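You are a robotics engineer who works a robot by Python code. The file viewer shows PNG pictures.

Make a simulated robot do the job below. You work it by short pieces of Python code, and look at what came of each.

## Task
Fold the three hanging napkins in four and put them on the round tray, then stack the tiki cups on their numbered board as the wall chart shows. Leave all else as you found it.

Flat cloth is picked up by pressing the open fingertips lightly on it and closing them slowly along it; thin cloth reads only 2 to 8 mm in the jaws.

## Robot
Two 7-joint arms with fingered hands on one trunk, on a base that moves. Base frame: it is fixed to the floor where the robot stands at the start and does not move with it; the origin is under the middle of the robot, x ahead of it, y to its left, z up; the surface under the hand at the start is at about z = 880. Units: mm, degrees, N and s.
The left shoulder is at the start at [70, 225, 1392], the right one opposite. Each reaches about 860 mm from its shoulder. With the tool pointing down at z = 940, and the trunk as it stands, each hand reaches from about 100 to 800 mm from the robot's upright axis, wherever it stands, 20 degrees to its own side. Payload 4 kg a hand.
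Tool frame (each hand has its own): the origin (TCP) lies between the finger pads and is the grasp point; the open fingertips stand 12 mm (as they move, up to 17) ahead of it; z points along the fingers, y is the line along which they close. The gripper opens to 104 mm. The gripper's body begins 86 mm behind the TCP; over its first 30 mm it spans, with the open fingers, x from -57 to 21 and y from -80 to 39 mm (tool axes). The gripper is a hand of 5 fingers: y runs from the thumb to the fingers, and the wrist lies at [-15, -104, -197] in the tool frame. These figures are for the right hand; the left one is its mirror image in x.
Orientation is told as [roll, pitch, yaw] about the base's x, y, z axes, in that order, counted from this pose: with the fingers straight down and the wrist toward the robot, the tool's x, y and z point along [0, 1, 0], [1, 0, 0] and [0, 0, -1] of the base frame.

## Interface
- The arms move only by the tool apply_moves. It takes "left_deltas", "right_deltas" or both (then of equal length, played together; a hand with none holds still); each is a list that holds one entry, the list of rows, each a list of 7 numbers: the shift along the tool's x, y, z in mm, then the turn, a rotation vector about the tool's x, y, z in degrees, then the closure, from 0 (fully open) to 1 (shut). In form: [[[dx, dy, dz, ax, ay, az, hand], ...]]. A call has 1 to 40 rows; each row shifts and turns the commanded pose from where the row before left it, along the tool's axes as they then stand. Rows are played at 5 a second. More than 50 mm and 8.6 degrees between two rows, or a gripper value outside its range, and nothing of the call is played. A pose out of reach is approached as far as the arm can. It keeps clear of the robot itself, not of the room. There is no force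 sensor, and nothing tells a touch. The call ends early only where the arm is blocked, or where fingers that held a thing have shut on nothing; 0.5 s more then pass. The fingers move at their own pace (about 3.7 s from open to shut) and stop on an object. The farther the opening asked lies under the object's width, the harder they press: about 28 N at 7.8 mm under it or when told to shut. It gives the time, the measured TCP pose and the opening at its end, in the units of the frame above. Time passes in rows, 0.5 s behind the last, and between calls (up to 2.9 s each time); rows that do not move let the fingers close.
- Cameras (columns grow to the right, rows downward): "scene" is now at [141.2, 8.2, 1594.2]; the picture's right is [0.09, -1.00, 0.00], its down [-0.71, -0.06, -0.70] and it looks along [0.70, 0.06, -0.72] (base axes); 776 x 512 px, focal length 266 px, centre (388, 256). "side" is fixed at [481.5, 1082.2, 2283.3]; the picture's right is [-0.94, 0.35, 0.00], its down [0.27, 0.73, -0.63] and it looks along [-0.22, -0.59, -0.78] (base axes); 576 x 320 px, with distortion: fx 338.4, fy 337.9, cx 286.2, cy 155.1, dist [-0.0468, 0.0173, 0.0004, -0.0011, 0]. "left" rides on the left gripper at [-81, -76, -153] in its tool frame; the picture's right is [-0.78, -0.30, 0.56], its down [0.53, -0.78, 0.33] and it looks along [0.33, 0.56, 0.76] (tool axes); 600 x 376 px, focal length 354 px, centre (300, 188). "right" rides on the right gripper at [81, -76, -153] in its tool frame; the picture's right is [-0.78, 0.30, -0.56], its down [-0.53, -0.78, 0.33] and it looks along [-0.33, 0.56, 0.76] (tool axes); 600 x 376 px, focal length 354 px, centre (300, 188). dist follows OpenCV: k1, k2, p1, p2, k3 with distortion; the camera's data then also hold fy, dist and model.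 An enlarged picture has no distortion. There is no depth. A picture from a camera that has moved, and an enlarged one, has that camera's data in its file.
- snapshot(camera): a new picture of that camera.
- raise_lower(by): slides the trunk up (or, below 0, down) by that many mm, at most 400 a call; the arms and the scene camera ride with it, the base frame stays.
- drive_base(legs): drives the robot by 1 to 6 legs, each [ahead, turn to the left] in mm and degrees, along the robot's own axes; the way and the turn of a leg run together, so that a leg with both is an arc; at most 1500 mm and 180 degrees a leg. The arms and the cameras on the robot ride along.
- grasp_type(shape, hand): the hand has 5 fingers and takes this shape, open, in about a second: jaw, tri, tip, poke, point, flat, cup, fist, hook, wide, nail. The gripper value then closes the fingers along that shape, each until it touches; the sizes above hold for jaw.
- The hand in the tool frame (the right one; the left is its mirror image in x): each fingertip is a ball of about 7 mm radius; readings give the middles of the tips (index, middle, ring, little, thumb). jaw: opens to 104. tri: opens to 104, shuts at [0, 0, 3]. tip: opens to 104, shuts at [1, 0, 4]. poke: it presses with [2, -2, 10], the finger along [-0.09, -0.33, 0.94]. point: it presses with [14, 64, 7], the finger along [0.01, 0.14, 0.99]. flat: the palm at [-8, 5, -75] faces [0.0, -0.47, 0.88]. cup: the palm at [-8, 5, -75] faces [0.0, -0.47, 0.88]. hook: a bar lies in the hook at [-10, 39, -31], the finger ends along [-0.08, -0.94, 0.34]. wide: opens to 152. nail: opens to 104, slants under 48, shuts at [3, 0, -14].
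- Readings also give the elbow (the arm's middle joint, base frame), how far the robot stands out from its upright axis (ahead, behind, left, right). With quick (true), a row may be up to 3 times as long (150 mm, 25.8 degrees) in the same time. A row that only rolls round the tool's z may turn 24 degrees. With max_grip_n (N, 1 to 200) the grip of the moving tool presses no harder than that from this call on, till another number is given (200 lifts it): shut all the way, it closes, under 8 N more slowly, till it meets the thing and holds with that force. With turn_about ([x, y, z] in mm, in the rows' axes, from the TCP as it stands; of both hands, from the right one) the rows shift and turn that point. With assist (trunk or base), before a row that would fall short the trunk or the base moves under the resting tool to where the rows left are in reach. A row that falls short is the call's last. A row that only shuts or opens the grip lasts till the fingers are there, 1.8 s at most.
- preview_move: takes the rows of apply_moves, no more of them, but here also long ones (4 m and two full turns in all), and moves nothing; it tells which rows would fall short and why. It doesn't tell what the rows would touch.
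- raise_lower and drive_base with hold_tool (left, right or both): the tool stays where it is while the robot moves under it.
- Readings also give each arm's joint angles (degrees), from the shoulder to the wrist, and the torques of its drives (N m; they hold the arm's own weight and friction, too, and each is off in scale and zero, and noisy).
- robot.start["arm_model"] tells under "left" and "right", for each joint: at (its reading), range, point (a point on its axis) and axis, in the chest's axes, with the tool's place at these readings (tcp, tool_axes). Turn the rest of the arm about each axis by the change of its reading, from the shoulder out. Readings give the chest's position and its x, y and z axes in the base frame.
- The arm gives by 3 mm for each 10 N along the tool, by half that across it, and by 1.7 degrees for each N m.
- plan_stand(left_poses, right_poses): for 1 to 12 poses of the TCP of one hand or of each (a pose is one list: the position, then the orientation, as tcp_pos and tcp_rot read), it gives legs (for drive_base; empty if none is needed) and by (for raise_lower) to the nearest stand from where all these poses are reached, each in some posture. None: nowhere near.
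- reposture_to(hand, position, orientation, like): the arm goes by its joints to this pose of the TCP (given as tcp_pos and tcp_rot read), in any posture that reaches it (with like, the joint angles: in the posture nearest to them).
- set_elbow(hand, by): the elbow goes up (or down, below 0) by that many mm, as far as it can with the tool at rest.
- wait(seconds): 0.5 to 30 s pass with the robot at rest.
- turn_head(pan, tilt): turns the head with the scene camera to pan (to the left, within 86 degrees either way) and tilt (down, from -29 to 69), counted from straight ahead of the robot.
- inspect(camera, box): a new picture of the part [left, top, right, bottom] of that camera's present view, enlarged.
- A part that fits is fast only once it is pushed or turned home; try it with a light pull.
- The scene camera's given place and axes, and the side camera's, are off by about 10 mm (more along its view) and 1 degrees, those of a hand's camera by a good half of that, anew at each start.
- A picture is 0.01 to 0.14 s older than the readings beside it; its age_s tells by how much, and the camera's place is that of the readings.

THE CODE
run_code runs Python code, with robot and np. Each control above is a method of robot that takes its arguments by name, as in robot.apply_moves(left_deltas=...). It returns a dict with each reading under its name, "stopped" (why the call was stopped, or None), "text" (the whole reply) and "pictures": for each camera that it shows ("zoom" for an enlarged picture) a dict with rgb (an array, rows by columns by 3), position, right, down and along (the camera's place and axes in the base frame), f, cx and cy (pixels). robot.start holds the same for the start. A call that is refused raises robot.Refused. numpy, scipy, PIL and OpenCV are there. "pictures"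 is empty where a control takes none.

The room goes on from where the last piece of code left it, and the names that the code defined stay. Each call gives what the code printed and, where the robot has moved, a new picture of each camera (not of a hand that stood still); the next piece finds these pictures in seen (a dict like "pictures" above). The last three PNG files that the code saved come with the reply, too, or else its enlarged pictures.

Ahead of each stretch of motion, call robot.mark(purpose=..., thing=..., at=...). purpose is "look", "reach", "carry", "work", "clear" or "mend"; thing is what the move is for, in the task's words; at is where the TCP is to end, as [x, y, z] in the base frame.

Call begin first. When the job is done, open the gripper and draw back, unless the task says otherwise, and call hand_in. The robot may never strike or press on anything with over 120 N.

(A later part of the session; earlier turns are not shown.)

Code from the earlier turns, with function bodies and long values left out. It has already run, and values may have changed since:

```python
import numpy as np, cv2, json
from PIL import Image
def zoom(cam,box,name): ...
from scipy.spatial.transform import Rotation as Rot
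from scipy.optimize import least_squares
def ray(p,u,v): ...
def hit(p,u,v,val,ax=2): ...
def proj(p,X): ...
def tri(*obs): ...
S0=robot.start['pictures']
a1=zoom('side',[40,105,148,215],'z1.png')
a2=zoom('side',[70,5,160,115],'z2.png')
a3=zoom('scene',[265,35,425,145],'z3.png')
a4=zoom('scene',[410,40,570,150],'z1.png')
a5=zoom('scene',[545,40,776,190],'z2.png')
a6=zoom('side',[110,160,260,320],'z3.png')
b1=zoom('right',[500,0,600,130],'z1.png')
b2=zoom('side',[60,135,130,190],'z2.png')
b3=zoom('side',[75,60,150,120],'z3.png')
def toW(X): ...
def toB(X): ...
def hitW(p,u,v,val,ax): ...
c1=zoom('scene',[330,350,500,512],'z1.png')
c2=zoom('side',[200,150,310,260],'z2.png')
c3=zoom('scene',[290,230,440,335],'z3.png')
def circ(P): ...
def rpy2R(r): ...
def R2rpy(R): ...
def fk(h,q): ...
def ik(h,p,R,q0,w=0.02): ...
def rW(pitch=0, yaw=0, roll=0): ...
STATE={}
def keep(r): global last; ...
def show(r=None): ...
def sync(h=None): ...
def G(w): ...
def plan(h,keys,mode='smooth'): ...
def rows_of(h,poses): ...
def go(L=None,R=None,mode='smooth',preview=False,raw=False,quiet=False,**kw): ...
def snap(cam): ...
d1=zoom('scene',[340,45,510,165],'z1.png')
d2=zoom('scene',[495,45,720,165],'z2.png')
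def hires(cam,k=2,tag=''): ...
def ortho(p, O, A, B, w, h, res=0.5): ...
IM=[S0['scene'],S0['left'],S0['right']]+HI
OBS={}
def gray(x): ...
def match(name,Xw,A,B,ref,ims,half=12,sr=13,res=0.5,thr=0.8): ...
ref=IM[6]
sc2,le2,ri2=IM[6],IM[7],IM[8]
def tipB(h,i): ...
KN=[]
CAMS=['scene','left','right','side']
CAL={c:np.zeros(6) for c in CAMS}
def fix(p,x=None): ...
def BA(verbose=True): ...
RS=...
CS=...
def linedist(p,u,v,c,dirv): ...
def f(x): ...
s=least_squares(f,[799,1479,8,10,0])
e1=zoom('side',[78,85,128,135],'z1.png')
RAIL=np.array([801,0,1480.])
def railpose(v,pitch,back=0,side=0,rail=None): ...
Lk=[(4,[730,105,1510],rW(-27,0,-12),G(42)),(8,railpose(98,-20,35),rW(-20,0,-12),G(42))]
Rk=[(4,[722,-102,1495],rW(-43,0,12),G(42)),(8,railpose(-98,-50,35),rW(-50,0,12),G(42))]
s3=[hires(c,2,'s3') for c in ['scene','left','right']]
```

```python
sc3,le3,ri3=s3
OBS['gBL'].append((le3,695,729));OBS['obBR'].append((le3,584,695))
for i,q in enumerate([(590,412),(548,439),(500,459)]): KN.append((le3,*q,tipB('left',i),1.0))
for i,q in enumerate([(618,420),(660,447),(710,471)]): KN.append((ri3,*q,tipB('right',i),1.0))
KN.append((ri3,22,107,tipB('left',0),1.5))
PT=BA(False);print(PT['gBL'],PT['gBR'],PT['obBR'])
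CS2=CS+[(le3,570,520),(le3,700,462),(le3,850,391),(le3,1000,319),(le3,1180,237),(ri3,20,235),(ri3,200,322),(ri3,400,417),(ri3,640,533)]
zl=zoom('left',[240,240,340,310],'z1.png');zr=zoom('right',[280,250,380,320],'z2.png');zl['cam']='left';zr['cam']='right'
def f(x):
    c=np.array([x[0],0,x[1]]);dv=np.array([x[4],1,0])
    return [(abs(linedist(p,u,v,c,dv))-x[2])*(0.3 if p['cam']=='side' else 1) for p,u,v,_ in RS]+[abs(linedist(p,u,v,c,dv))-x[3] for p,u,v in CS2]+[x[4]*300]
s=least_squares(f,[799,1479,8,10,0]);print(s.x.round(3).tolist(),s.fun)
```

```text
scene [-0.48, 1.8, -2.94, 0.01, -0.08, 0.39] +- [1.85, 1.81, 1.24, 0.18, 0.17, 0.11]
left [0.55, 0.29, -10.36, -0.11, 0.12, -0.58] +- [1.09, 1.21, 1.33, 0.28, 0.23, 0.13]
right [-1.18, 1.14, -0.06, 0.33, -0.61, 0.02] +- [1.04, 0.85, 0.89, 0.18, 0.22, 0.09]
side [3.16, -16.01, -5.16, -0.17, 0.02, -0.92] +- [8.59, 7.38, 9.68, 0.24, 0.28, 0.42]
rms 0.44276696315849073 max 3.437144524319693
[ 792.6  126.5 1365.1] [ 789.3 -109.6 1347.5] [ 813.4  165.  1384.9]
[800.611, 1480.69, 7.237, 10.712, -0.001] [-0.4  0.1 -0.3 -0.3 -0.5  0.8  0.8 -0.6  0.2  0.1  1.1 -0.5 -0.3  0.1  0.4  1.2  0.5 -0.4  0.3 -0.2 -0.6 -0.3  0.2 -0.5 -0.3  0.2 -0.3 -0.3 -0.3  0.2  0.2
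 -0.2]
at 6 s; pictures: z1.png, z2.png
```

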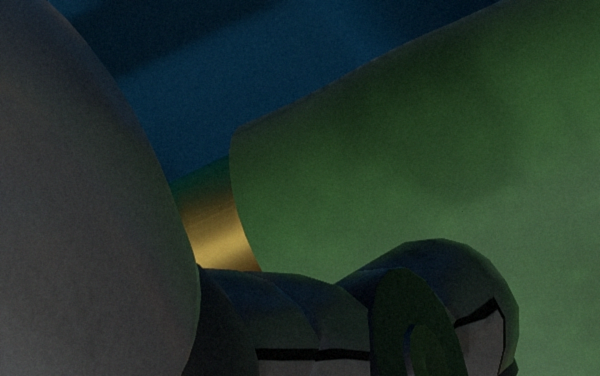

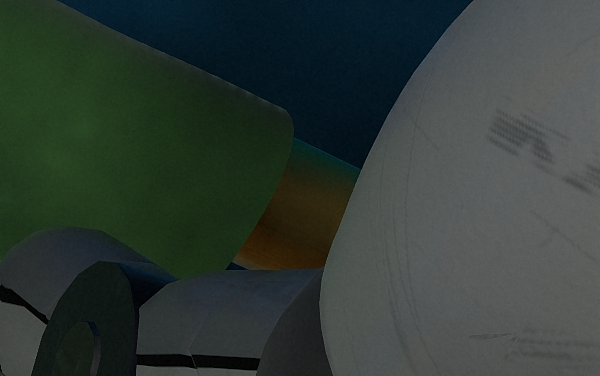

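```python
RS2=RS+[(zl,200,168,0),(zr,330,154,0)]
def f(x):
    c=np.array([x[0],0,x[1]]);dv=np.array([x[4],1,0])
    return [(abs(linedist(p,u,v,c,dv))-x[2])*(0.3 if p['cam']=='side' else 1) for p,u,v,_ in RS2]+[abs(linedist(p,u,v,c,dv))-x[3] for p,u,v in CS2]+[x[4]*300]
s=least_squares(f,[799,1479,8,10,0]);print(s.x.round(3).tolist(),s.fun[12:14])
RAIL=np.array([s.x[0],0,s.x[1]])
def thumbpose(v,pitch,phi,Rr,w):
    a=np.radians(phi);ty=-(w/2+7.7)
    return railpose(v,pitch,back=Rr*np.sin(a)+3,side=-Rr*np.cos(a)-ty)
sync()
Lk=[(3,thumbpose(98,-20,42,26,30),None,G(30)),(5,thumbpose(98,-20,37,20,30)),(6,thumbpose(98,-20,35,16.7,30)),(7,thumbpose(98,-20,27,16.5,30)),(8,thumbpose(98,-20,18,16.5,30)),(9,thumbpose(98,-20,10,16.5,30))]
Lk[0]=(3,Lk[0][1],rW(-20,0,-12),G(30))
Rk=[(9,railpose(-98,-50,6),rW(-50,0,12),G(34))]
robot.mark(purpose='reach',thing='green napkin',at=toB(Rk[-1][1]).tolist())
r=go(L=Lk,R=Rk)
e1=zoom('scene',[340,45,510,165],'z1.png');e1['cam']='scene'
e2=zoom('left',[220,180,380,290],'z2.png');e2['cam']='left'
e3=zoom('right',[220,180,380,290],'z3.png');e3['cam']='right'
```

```text
[800.905, 1480.783, 7.389, 10.531, -0.001] [0.4 0.8]
left err [ 0.2 -0.2  0.5] [ 0.  -0.2  0.2]
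right err [-0.8 -0.4  0.6] [-0.   0.  -0.2]
t 8.5 stopped None
left W [ 805.2   97.8 1489. ] rpyW [-12.  -20.2   0.2] w 29.6 q [101.  23. -63.  72.  56. -75.  48.] tips [[-6.4, 22.8, 3.9], [10.4, 21.3, 4.2], [0.5, -23.8, 3.5]]
right W [ 795.6  -98.4 1485.2] rpyW [ 12.  -50.   -0.2] w 34.3 q [  80.   31.  -52.   99. -160.   62. -123.] tips [[6.5, 23.4, 4.4], [-11.0, 23.6, 4.4], [0.1, -24.6, 3.4]]
chest W [  90.7    7.6 1392.2] hdg 0.019999999999999574
at 8 s; pictures: scene, right, left, side, z1.png, z2.png, z3.png
```

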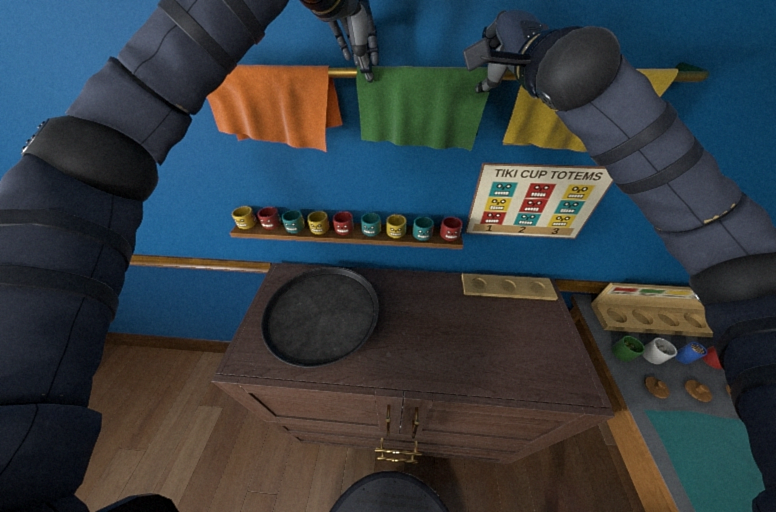

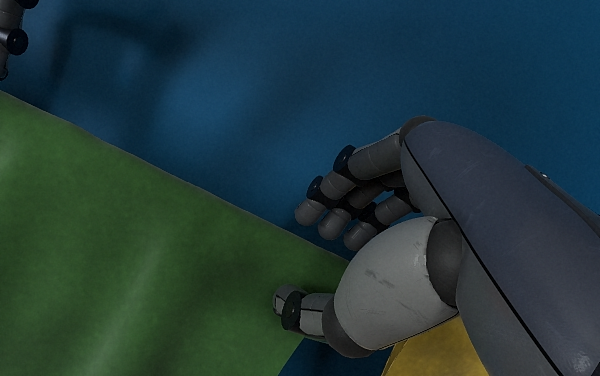

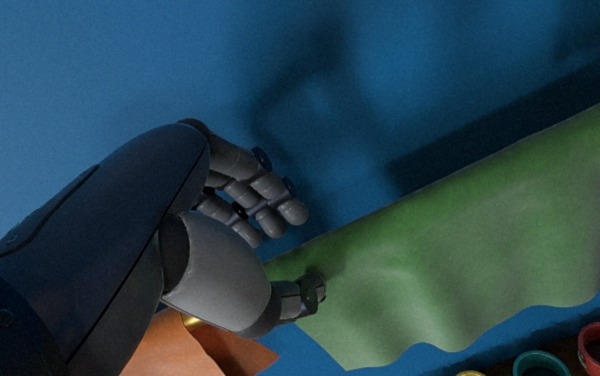

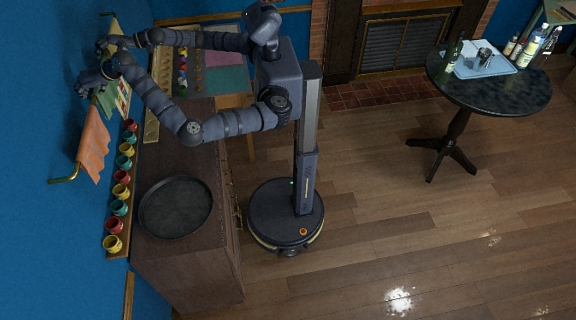

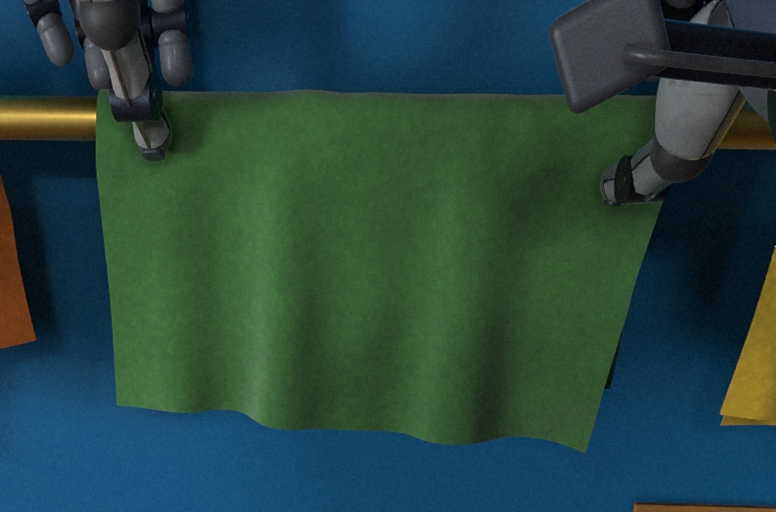

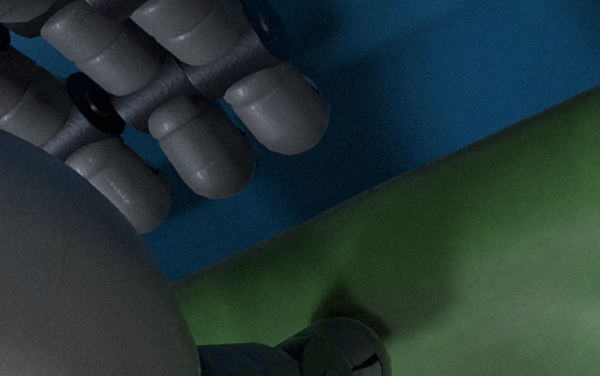

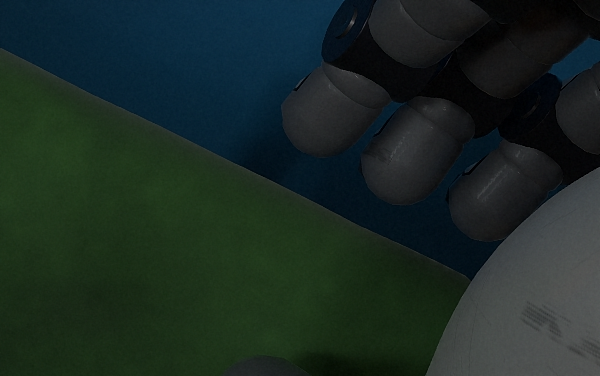

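```python
Lp=r['pictures']['left'];Lp['cam']='left'
print('gBL',hitW(fix(e1),117,405,792,0),'before',hitW(fix(d1),102,397,792,0))
print('gBR',hitW(fix(e1),584,452,789,0),'before',hitW(fix(d1),587,450,789,0))
print('gbBR',hitW(fix(e1),610,388,809,0),'before',hitW(fix(d1),613,384,809,0))
print('gbBL before',hitW(fix(d1),126,406,811,0))
print(toW(tri((fix(e1),117,405),(fix(Lp),345,370))[0]))
for h in ('left','right'): print(h,[ (toW(tipB(h,i))-RAIL).round(1) for i in (0,1,2,4)],[np.linalg.norm((toW(tipB(h,i))-RAIL)[[0,2]]).round(1) for i in (0,1,2,4)])
e4=zoom('side',[78,85,128,135],'z1.png');e4['cam']='side'
e5=zoom('left',[260,240,360,305],'z2.png')
```

```text
Traceback (most recent call last):
  File "code19", line 2, in <module>
    Lp=r['pictures']['left'];Lp['cam']='left'
       ~~~~~~~~~~~~~^^^^^^^^
KeyError: 'left'
at 8 s; pictures: none, as the robot has not moved
```

```python
print(r['pictures'].keys(),seen.keys())
Lp=seen['left'];Lp['cam']='left'
print('gBL',hitW(fix(e1),117,405,792,0),'before',hitW(fix(d1),102,397,792,0))
print('gBR',hitW(fix(e1),584,452,789,0),'before',hitW(fix(d1),587,450,789,0))
print('gbBR',hitW(fix(e1),610,388,809,0),'before',hitW(fix(d1),613,384,809,0))
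print('gbBL before',hitW(fix(d1),126,406,811,0))
print(toW(tri((fix(e1),117,405),(fix(Lp),345,370))[0]))
for h in ('left','right'): print(h,[ (toW(tipB(h,i))-RAIL).round(1) for i in (0,1,2,4)],[np.linalg.norm((toW(tipB(h,i))-RAIL)[[0,2]]).round(1) for i in (0,1,2,4)])
e4=zoom('side',[78,85,128,135],'z1.png');e4['cam']='side'
e5=zoom('left',[260,240,360,305],'z2.png')
```

```text
dict_keys([]) dict_keys(['scene', 'right', 'left', 'side'])
gBL [ 792.   122.2 1362.8] before [ 792.   126.6 1365.5]
gBR [ 789.  -109.2 1347.9] before [ 789.  -109.3 1348. ]
gbBR [ 809.  -119.3 1371.2] before [ 809.  -119.1 1371.5]
gbBL before [ 811.   118.5 1353.5]
[ 797.3  123.6 1360.8]
left [array([26.5, 90.9, 13.8]), array([ 26.4, 107.2,   9.7]), array([ 27.5, 124.5,  11. ]), array([-16.9,  97.5,  -3.3])] [np.float64(29.9), np.float64(28.1), np.float64(29.7), np.float64(17.2)]
right [array([ 12. , -91.2,  20.4]), array([  14.8, -108.3,   18.3]), array([  15.1, -125. ,   19.7]), array([-18.6, -97.6, -16.6])] [np.float64(23.7), np.float64(23.5), np.float64(24.8), np.float64(24.9)]
at 8 s; pictures: z1.png, z2.png
```

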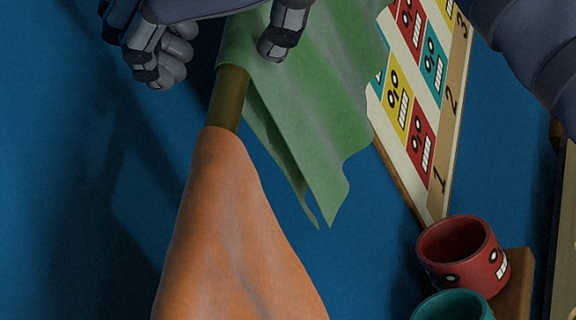

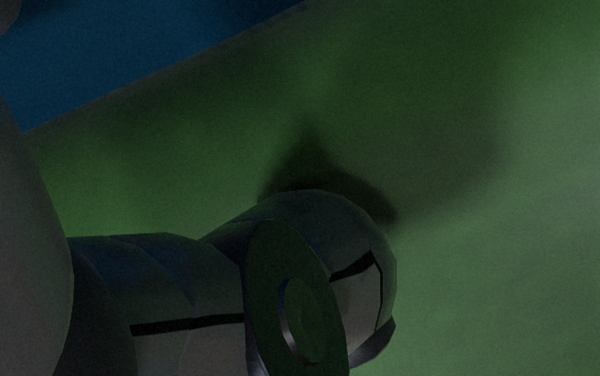

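```python
robot.mark(purpose='reach',thing='green napkin',at=toB(railpose(-98,-50,4)).tolist())
Lk=[(1,thumbpose(98,-20,1,15.8,30),None,G(30)),(2,thumbpose(98,-20,-8,15.8,30),None,G(30)),(3,railpose(98,-20,1,4),None,1),(4,railpose(98,-20,1,1),None,1),(7,railpose(98,-20,1,0),None,1)]
Rk=[(2,railpose(-98,-50,4),None,G(34)),(3,None,None,1),(7,None,None,1)]
r=go(L=Lk,R=Rk,mode='lin',max_grip_n=10)
def tipsrel():
    for h in ('left','right'): print(h,[ (toW(tipB(h,i))-RAIL).round(1) for i in (0,1,2,4)],[float(np.linalg.norm((toW(tipB(h,i))-RAIL)[[0,2]]).round(1)) for i in (0,1,2,4)])
tipsrel()
def Z3(box=[340,45,510,165]):
    global e1,e2,e3
    e1=zoom('scene',box,'z1.png');e1['cam']='scene'
    e2=zoom('left',[210,190,390,310],'z2.png');e2['cam']='left'
    e3=zoom('right',[210,190,390,310],'z3.png');e3['cam']='right'
Z3()
```

```text
left err [0.8 0.6 1.5] [ 0.  -0.4  0.1]
right err [-2.2 -0.2  6.1] [ 0.1 -0.6 -0.1]
t 10.4 stopped None
left W [ 801.4   98.6 1483.2] rpyW [-12.  -20.4   0.1] w 5.7 q [100.  24. -63.  74.  55. -75.  48.] tips [[-5.9, 13.9, 5.0], [11.7, 13.2, 6.1], [-0.1, -14.9, 4.1]]
right W [ 795.6  -98.2 1489.5] rpyW [ 12.1 -50.6  -0.2] w 2.9 q [  81.   31.  -52.   98. -160.   62. -123.] tips [[5.2, 8.9, 5.3], [-11.1, 10.8, 4.2], [0.0, -16.5, 4.1]]
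chest W [  90.2    7.7 1392.3] hdg 0.019999999999999574
left [array([14.8, 91.8,  3.8]), array([ 15.8, 108.8,  -0.9]), array([ 13.9, 125.7,   1.5]), array([-12.1,  97.7,  -6.5])] [15.3, 15.8, 14.0, 13.7]
right [array([  3.5, -92. ,  13. ]), array([   6.5, -108.2,   13. ]), array([   6.9, -125.5,   12.2]), array([-12.7, -97.3,  -6.6])] [13.5, 14.5, 14.0, 14.3]
at 11 s; pictures: scene, right, left, side, z1.png, z2.png, z3.png
```

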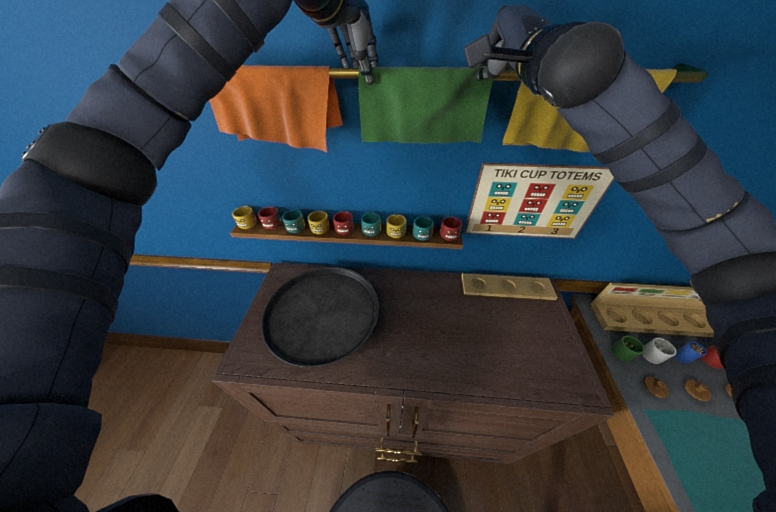

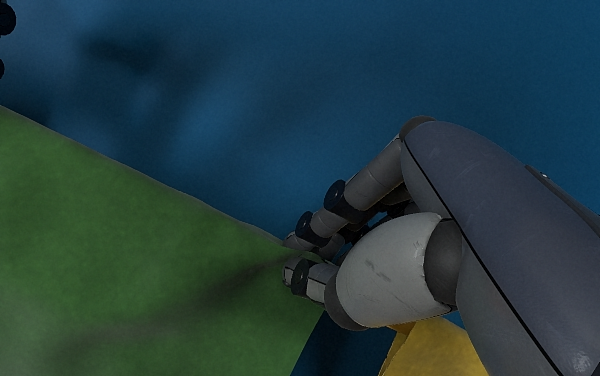

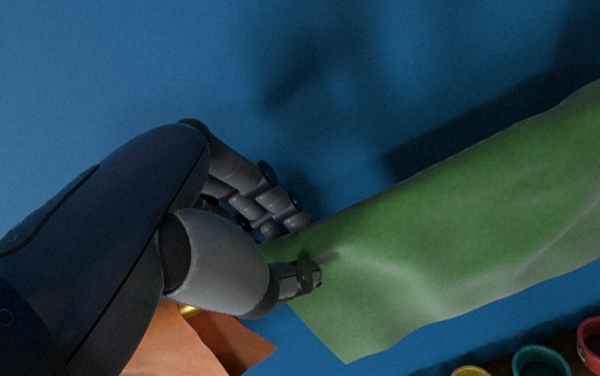

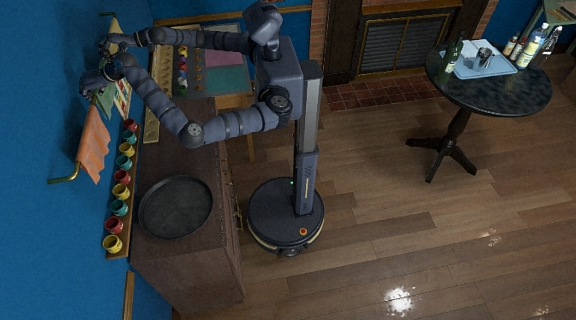

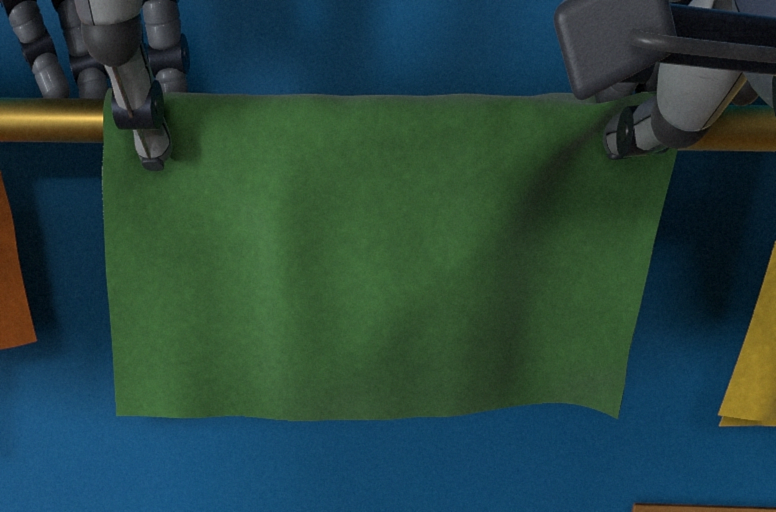

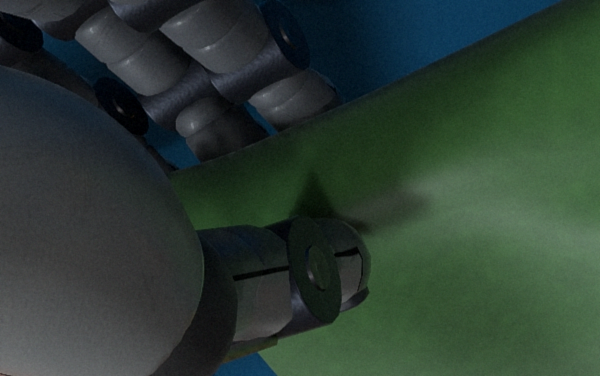

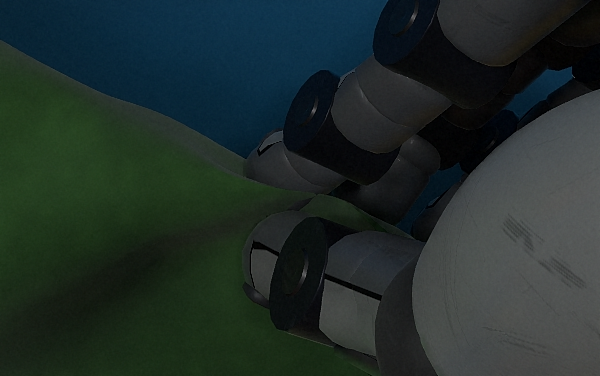

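```python
robot.mark(purpose='carry',thing='green napkin',at=toB(railpose(-98,-50,30)).tolist())
Lk=[(3,railpose(98,-20,8),None,1),(9,railpose(98,-20,17),None,1),(12,railpose(98,-20,30),None,1)]
Rk=[(3,railpose(-98,-50,10)+[-1,0,1.5],None,1),(9,railpose(-98,-50,17)+[0,0,2],None,1),(12,railpose(-98,-50,28)+[0,0,6],None,1)]
r=go(L=Lk,R=Rk,mode='lin')
tipsrel();Z3()
```

```text
left err [0.4 0.2 0.3] [-0.2 -0.1  0.1]
right err [-0.8 -0.2  0.7] [-0.   0.  -0.2]
t 14.4 stopped None
left W [ 791.    98.2 1509.3] rpyW [-12.2 -20.1   0.2] w 2.6 q [103.  23. -62.  72.  57. -78.  48.] tips [[-6.6, 8.1, 4.2], [11.5, 6.1, 3.9], [-0.2, -4.1, 0.7]]
right W [ 778.7  -98.2 1505.5] rpyW [ 12.  -50.   -0.2] w 0.0 q [  83.   32.  -51.  101. -158.   66. -123.] tips [[6.2, 3.8, 4.9], [-11.1, 5.2, 4.7], [-1.3, -7.7, 3.0]]
chest W [  90.6    7.7 1392.2] hdg 0.019999999999999574
left [array([-1.3, 90.9, 28.8]), array([ -2.1, 108.6,  24.8]), array([  4.1, 125.5,  28.4]), array([-13.5,  97.8,  26.5])] [28.8, 24.8, 28.7, 29.8]
right [array([-17.1, -91.1,  25.4]), array([ -13.6, -108.1,   24.3]), array([ -14. , -124.6,   25.1]), array([-24.7, -98.9,  16.8])] [30.6, 27.8, 28.7, 29.9]
at 15 s; pictures: scene, right, left, side, z1.png, z2.png, z3.png
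```

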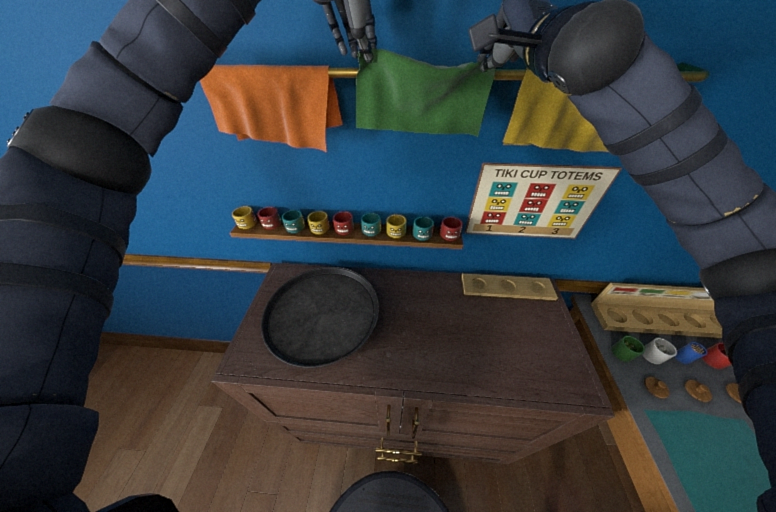

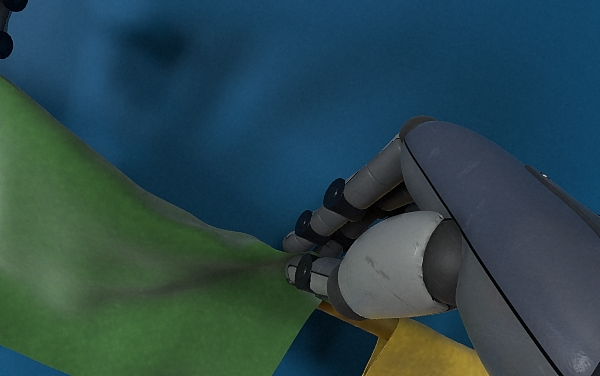

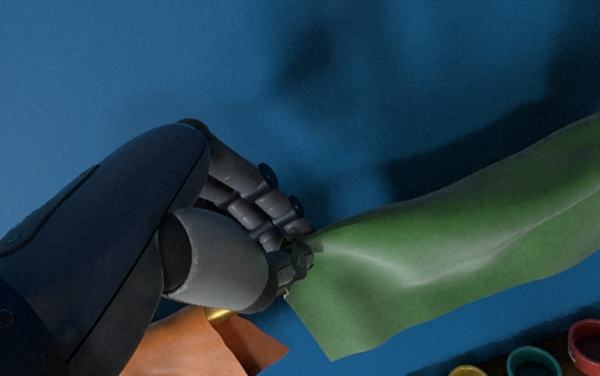

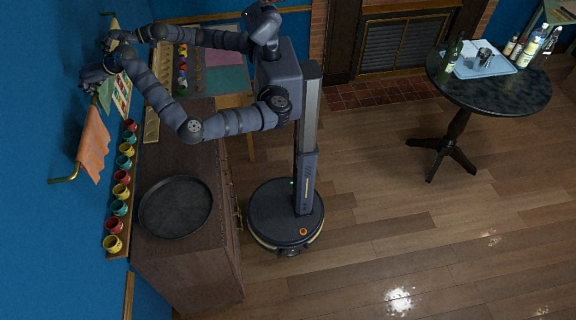

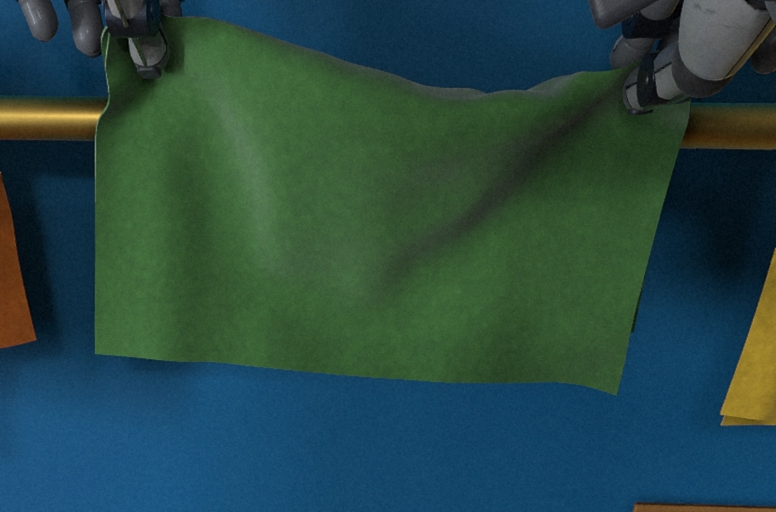

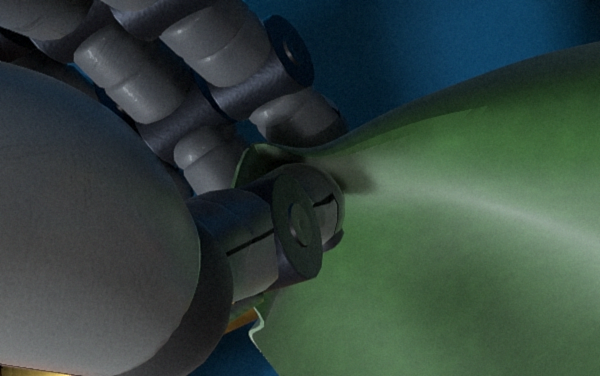

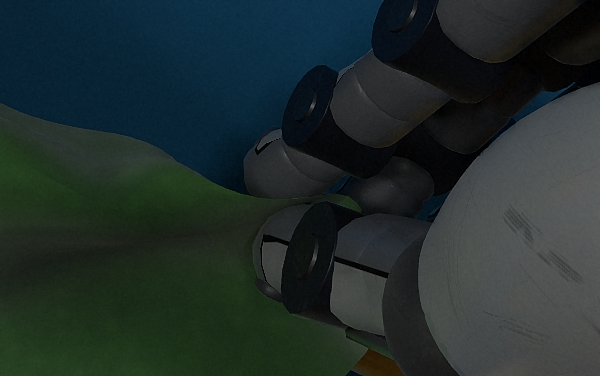

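```python
robot.mark(purpose='carry',thing='green napkin',at=toB([620,-120,1480]).tolist())
Lk=[(4,[770,100,1570],rW(-28,0,-12),1),(8,[690,95,1590],rW(-35,0,-12),1),(14,[610,80,1490],rW(-30,0,-12),1)]
Rk=[(4,[768,-100,1568],rW(-42,0,12),1),(8,[690,-106,1590],rW(-35,0,12),1),(14,[610,-122,1490],rW(-30,0,12),1)]
r=go(L=Lk,R=Rk)
e1=zoom('scene',[310,20,570,230],'z1.png');e1['cam']='scene'
uv=proj(fix(dict(S0['side'])),toB([610,0,1420]));print(uv)
e4=zoom('side',[uv[0]-45,uv[1]-35,uv[0]+45,uv[1]+35],'z2.png');e4['cam']='side'
```

```text
left err [ 0.4  0.2 -0.3] [ 0.1 -0.2  0.2]
right err [-0.8 -0.4  0.4] [ 0.1  0.1 -0.1]
t 18.8 stopped None
left W [ 610.4   80.2 1489.7] rpyW [-11.9 -30.2   0.1] w 2.6 q [102.  36. -60. 121.  52. -94.  76.] tips [[-6.3, 9.6, 4.6], [11.5, 6.1, 3.9], [-0.2, -4.1, 0.7]]
right W [ 609.2 -122.4 1490.4] rpyW [ 12.1 -29.9  -0.1] w 0.0 q [  89.   39.  -42.  123. -129.   99. -117.] tips [[6.2, 3.6, 4.4], [-11.2, 3.5, 4.4], [-1.3, -7.7, 3.0]]
chest W [  90.5    7.7 1391.5] hdg 0.019999999999999574
[156.3  83.4]
at 19 s; pictures: scene, right, left, side, z1.png, z2.png
```

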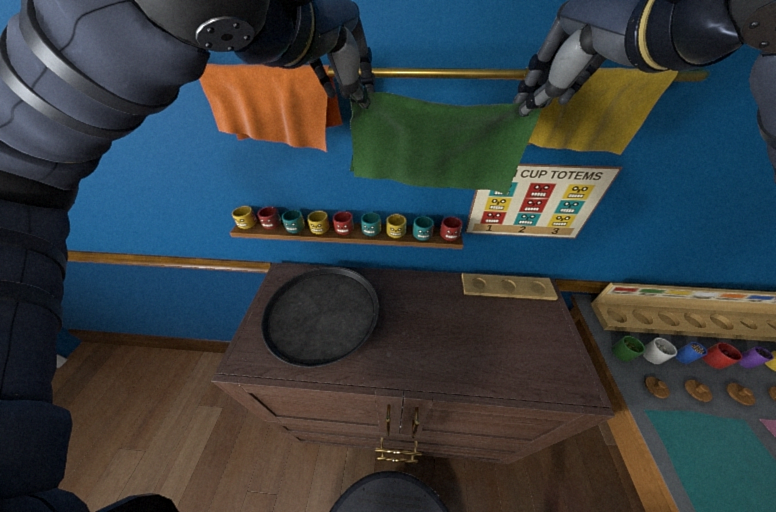

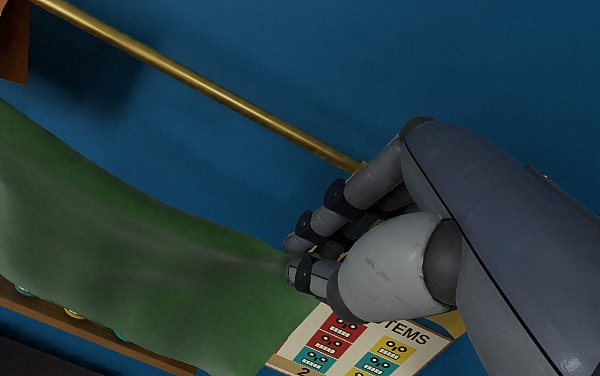

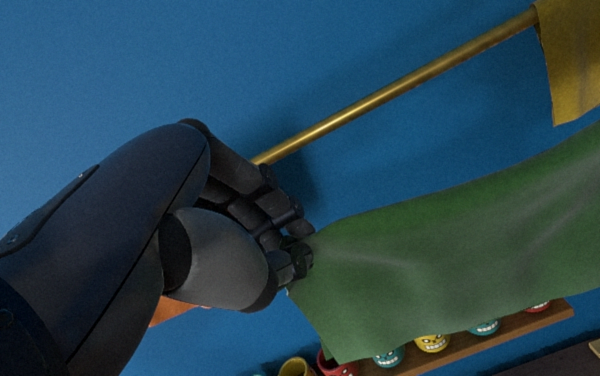

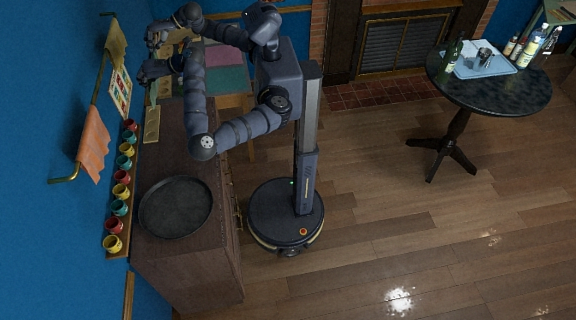

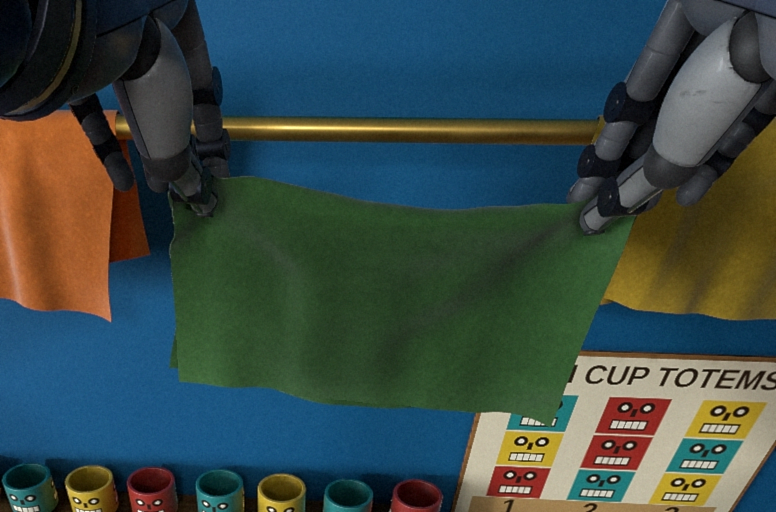

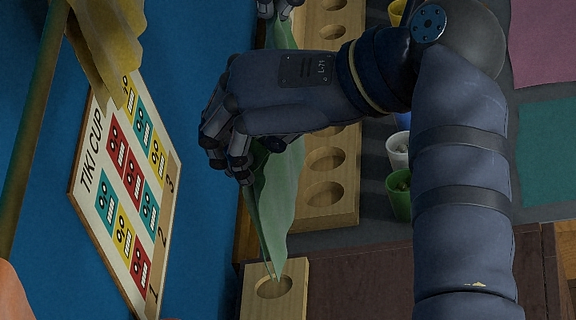

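```python
VC=-95
Lk=[(7,[525,VC+130,1250],rW(-12,0,-12),1),(15,[497,VC+101,1045],rW(0,0,-12),1)]
Rk=[(7,[525,VC-72,1250],rW(-12,0,12),1),(15,[497,VC-101,1045],rW(0,0,12),1)]
go(L=Lk+[(25,[650,VC+101,899],rW(10,0,-12),1)],R=Rk+[(25,[650,VC-101,899],rW(10,0,12),1)],preview=True)
```

```text
rows 25 {'left': (np.float64(43.3), np.float64(3.0)), 'right': (np.float64(43.3), np.float64(3.0))}
right hand would fall short: row 6, 7, 8 (row 6: joint 4 at its end (1 is at the shoulder); short by 21.0 mm and 1.0 degrees; another posture of the arm reaches the last pose; with assist the robot looks for a place from which the rows are in reach)
left fingertips at the last pose, as now bent (base frame): [[651.0, -112.0, 895.0], [650.0, -95.0, 893.0], [660.0, -79.0, 893.0], [655.0, -62.0, 902.0], [639.0, -104.0, 899.0]]
right fingertips at the last pose, as now bent (base frame): [[613.0, -294.0, 896.0], [608.0, -310.0, 893.0], [609.0, -327.0, 893.0], [602.0, -344.0, 902.0], [600.0, -299.0, 898.0]]
at 19 s; pictures: scene, side
```

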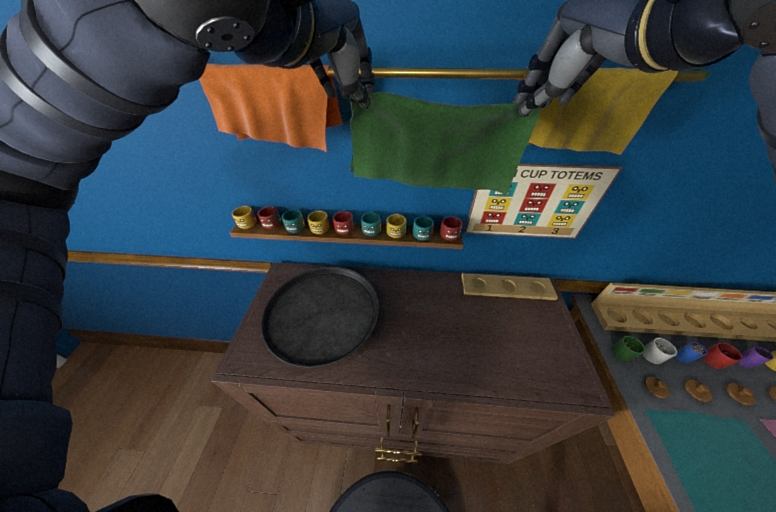

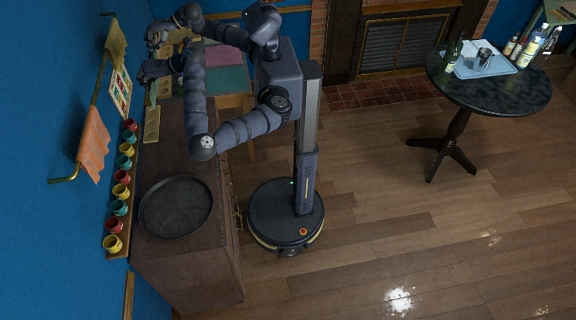

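```python
Lk=[(7,[590,VC+130,1250],rW(-12,0,-12),1),(15,[500,VC+101,1045],rW(0,0,-12),1)]
Rk=[(7,[590,VC-72,1250],rW(-12,0,12),1),(15,[500,VC-101,1045],rW(0,0,12),1)]
pv=go(L=Lk+[(25,[650,VC+101,899],rW(10,0,-12),1)],R=Rk+[(25,[650,VC-101,899],rW(10,0,12),1)],preview=True)
if 'every row is in reach' in pv['text']:
    robot.mark(purpose='carry',thing='green napkin',at=toB(Rk[-1][1]).tolist())
    r=go(L=Lk,R=Rk)
    s4=[hires(c,2,'s4') for c in ['scene','left','right']]
    Image.fromarray(s4[0]['rgb'][300:900,400:1300]).save('z1.png');Image.fromarray(s4[1]['rgb']).save('z2.png');Image.fromarray(s4[2]['rgb']).save('z3.png')
```

```text
rows 25 {'left': (np.float64(40.9), np.float64(3.0)), 'right': (np.float64(40.9), np.float64(3.0))}
every row is in reach
left fingertips at the last pose, as now bent (base frame): [[651.0, -112.0, 896.0], [650.0, -95.0, 894.0], [660.0, -79.0, 893.0], [655.0, -62.0, 902.0], [639.0, -104.0, 900.0]]
right fingertips at the last pose, as now bent (base frame): [[613.0, -294.0, 896.0], [608.0, -310.0, 893.0], [609.0, -327.0, 893.0], [602.0, -344.0, 902.0], [600.0, -299.0, 898.0]]
left err [ 1.6 -1.4  1. ] [-0.3 -0.3  0.3]
right err [-0.4  1.3  0.2] [0.2 0.  0.1]
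t 23.2 stopped None
left W [ 501.6    4.6 1046. ] rpyW [-12.3  -0.3   0.3] w 2.6 q [ 59.  28. -92. 125.  19. -86. 102.] tips [[-6.3, 9.6, 4.6], [11.5, 6.1, 3.9], [-0.2, -4.1, 0.7]]
right W [ 499.6 -194.7 1045.2] rpyW [12.2  0.   0.1] w 0.0 q [  27.   67.  -58.  135. -155.   60. -105.] tips [[6.2, 3.6, 4.4], [-11.2, 3.5, 4.4], [-1.3, -7.7, 3.0]]
chest W [  90.4    7.5 1392. ] hdg 0.019999999999999574
at 23 s; pictures: scene, right, left, side, z1.png, z2.png, z3.png
```

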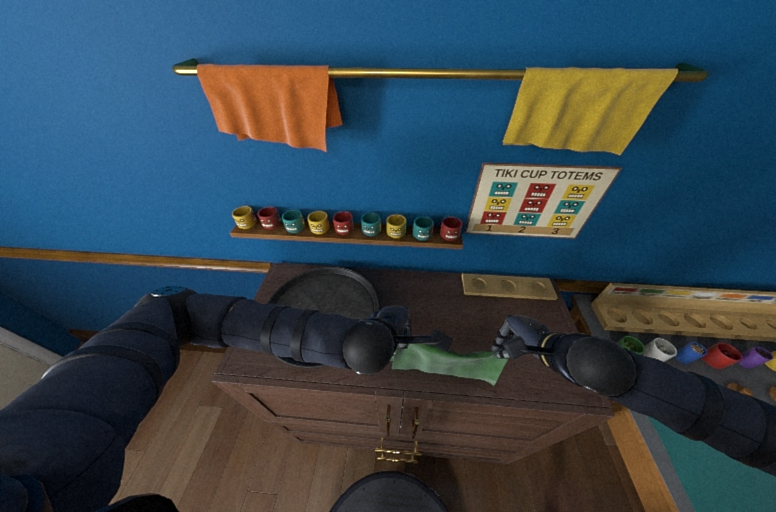

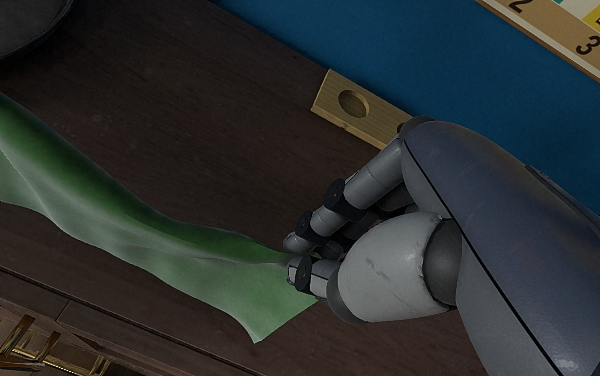

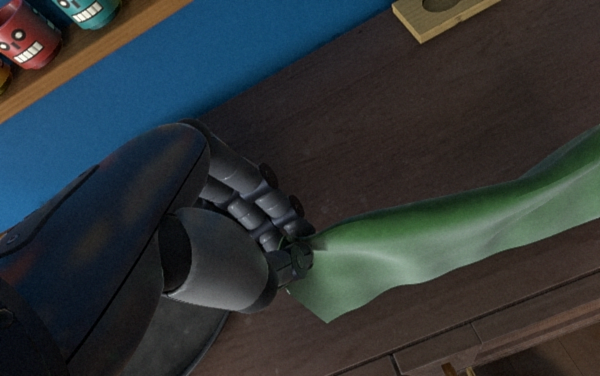

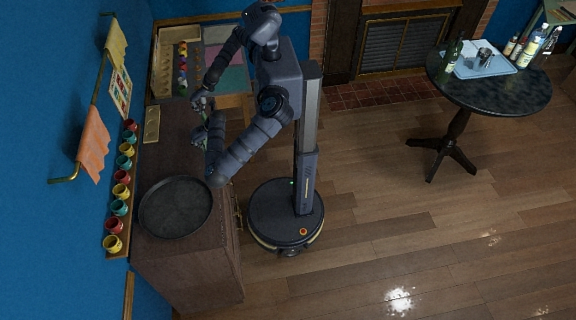

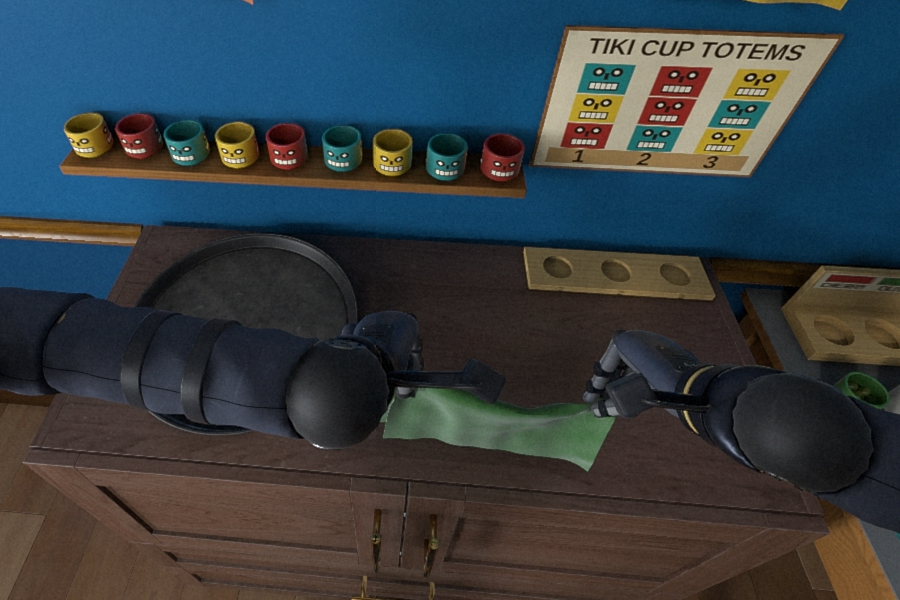

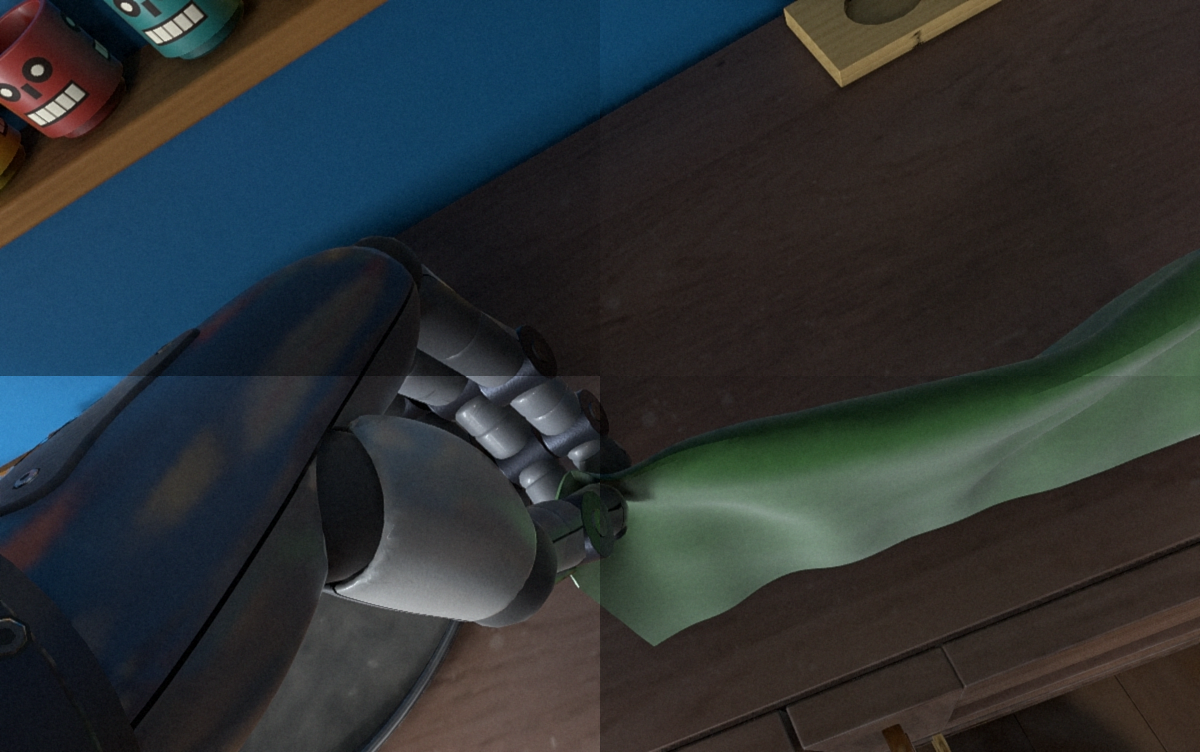

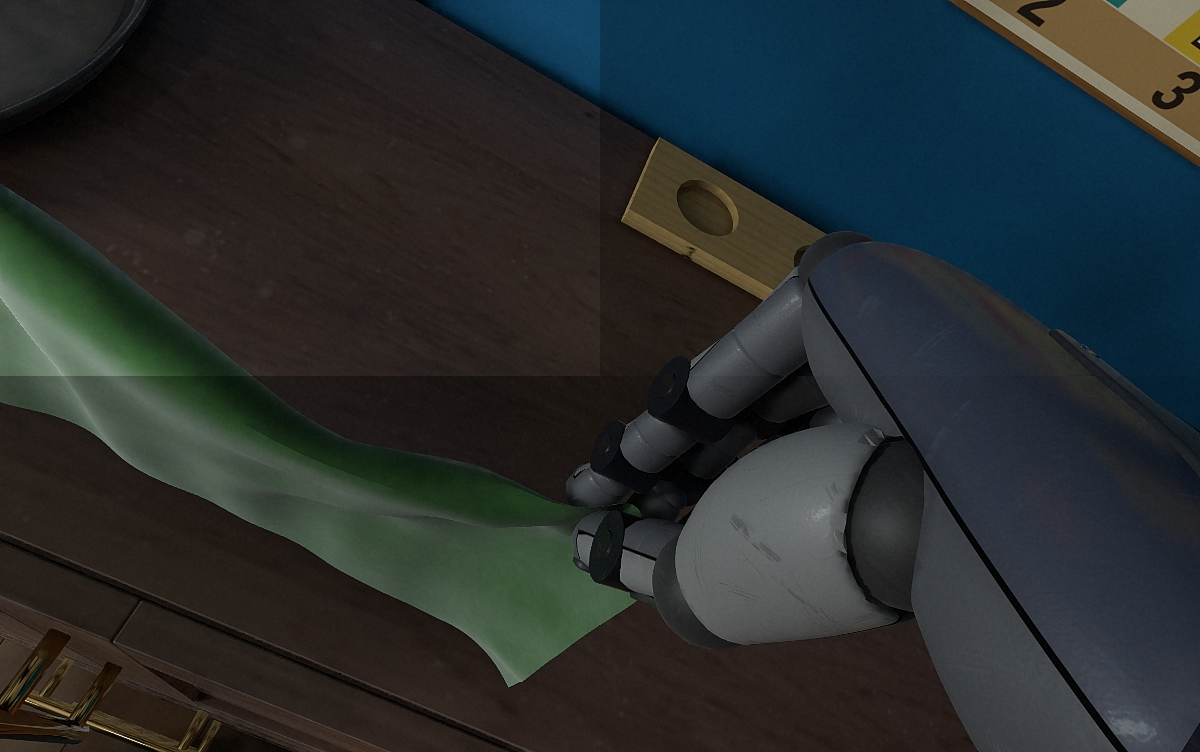

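```python
sc4,le4,ri4=s4
OBS['spot1']=[(le4,647,414),(ri4,195,237),(IM[3],777,712)]
OBS['spot2']=[(le4,610,301),(ri4,298,142)]
OBS['spot3']=[(le4,712,397),(ri4,266,291)]
OBS['boardFLb']=[(le4,842,86),(ri4,621,220),(IM[5],353,444),(sc4,929,590)]
OBS['boardBLt']=[(le4,784,9),(ri4,659,138),(IM[5],404,361),(sc4,923,547)]
OBS['doorgap']=[(le4,941,647),(ri4,141,600)]
OBS['h1']=[(le4,654,646),(sc4,783,737)]
OBS['h2']=[(ri4,509,687),(sc4,988,771)]
for nm,(x,y) in dict(n2=(193,203),n3=(288,203)).items():
    print(nm,match('ch_'+nm,[866,-130-x,1290-y],[0,-1,0],[0,0,-1],ref,IM[1:]+[ri4],half=15))
for i,(x,y) in enumerate([(25,20),(101,18),(172,23),(247,22),(321,21),(402,19),(473,20),(546,20),(626,18)]):
    print(i,match('cup%d'%i,[800,520-x,1130-y],[0,-1,0],[0,0,-1],ref,IM[1:9]+[le4],half=13,thr=0.7))
PT=BA(False)
for n in ['spot1','spot2','spot3','boardFLb','boardBLt','doorgap','h1','h2','rec0','tabFL']: print(n,PT[n],tri(*[(fix(p),u,v) for p,u,v in OBS[n]])[1])
```

```text
n2 ['sc1', 'sc2']
n3 ['sc1', 'ri1', 'sc2']
0 ['le0', 'sc2']
1 ['le0', 'sc2']
2 ['le0', 'sc1', 'sc2']
3 ['sc1', 'le1', 'sc2']
4 ['sc1', 'le1', 'sc2']
5 ['sc1', 'le1', 'sc2']
6 ['ri0', 'sc1', 'sc2', 'ri2']
7 ['ri0', 'sc1', 'ri1', 'sc2', 'le2']
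8 ['ri0', 'sc1', 'ri1', 'sc2']
scene [0.64, 2.39, -2.7, 0.04, -0.12, 0.27] +- [1.62, 1.68, 1.03, 0.14, 0.15, 0.08]
left [-0.09, 0.15, -9.43, -0.21, 0.24, -0.71] +- [1.04, 0.99, 1.16, 0.21, 0.21, 0.11]
right [-1.46, 1.2, -0.06, 0.37, -0.52, 0.03] +- [0.97, 0.78, 0.84, 0.15, 0.21, 0.08]
side [3.76, -14.48, -4.67, -0.08, -0.0, -0.97] +- [8.74, 7.5, 9.66, 0.24, 0.29, 0.44]
rms 3.401006973383716 max 52.42922526450542
spot1 [613.5   9.  875.7] [26.0, 22.1, 48.0]
spot2 [699.8   3.2 877. ] [0.7, 0.7]
spot3 [615.1 -27.9 859.1] [2.1, 2.1]
boardFLb [ 765.3 -184.3  882.7] [0.3, 0.5, 0.7, 1.5]
boardBLt [ 845.2 -183.7  893.2] [0.4, 0.8, 0.8, 1.7]
doorgap [454.6 -71.5 877.9] [0.0, 0.0]
h1 [487.   31.8 929.9] [0.7, 0.7]
h2 [ 469.8 -211.8  928.5] [0.4, 0.4]
rec0 [ 804.4 -234.8  896. ] [0.4, 0.3, 1.0, 0.2, 1.8]
tabFL [437.3 492.4 879.5] [1.5, 2.3, 1.7]
at 23 s; pictures: none, as the robot has not moved
```

```python
del OBS['spot3'];del OBS['spot1'];del OBS['spot2']
def hp(x):
    g=cv2.cvtColor(x,cv2.COLOR_RGB2GRAY).astype(np.float32);g=np.log(g+5);return cv2.GaussianBlur(g,(0,0),1.5)-cv2.GaussianBlur(g,(0,0),10)
for (u0,v0) in [(720,20),(720,-60),(650,-20),(660,-80),(760,-80)]:
    best=[]
    for z in np.arange(868,895,1.0):
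        a=hp(ortho(fix(le4),[u0,v0,z],[0,-1,0],[-1,0,0],60,50));b=hp(ortho(fix(ri4),[u0,v0,z],[0,-1,0],[-1,0,0],60,50))
        c=cv2.matchTemplate(a[:,8:-8],b[8:-8,8:-8],cv2.TM_CCOEFF_NORMED);best.append((round(float(c.max()),2),z,int(c.argmax())-8))
    print(u0,v0,max(best))
PT=BA(False)
for n in ['boardFLb','boardBLt','doorgap','h1','h2','rec0','tabFL']: print(n,PT[n])
```

```text
720 20 (0.82, np.float64(881.0), 2)
720 -60 (0.69, np.float64(882.0), 1)
650 -20 (0.72, np.float64(882.0), 1)
660 -80 (0.79, np.float64(880.0), 0)
760 -80 (0.69, np.float64(881.0), 1)
scene [0.24, 1.99, -3.46, -0.03, -0.15, 0.33] +- [1.62, 1.67, 1.0, 0.14, 0.15, 0.08]
left [0.47, -0.32, -9.8, -0.28, 0.12, -0.59] +- [1.03, 0.99, 1.14, 0.2, 0.21, 0.11]
right [-0.95, 1.12, 0.19, 0.31, -0.67, -0.02] +- [0.97, 0.76, 0.83, 0.15, 0.21, 0.08]
side [3.61, -15.48, -6.17, -0.14, 0.04, -0.99] +- [8.7, 7.43, 9.69, 0.24, 0.28, 0.43]
rms 0.45602570241032886 max 3.4611177419522137
boardFLb [ 764.1 -183.7  883.1]
boardBLt [ 843.7 -183.2  893.5]
doorgap [454.4 -71.3 877. ]
h1 [487.8  33.  926.1]
h2 [ 470.6 -213.1  922.7]
rec0 [ 804.  -234.4  894.6]
tabFL [436.8 493.9 880. ]
at 23 s; pictures: none, as the robot has not moved
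```

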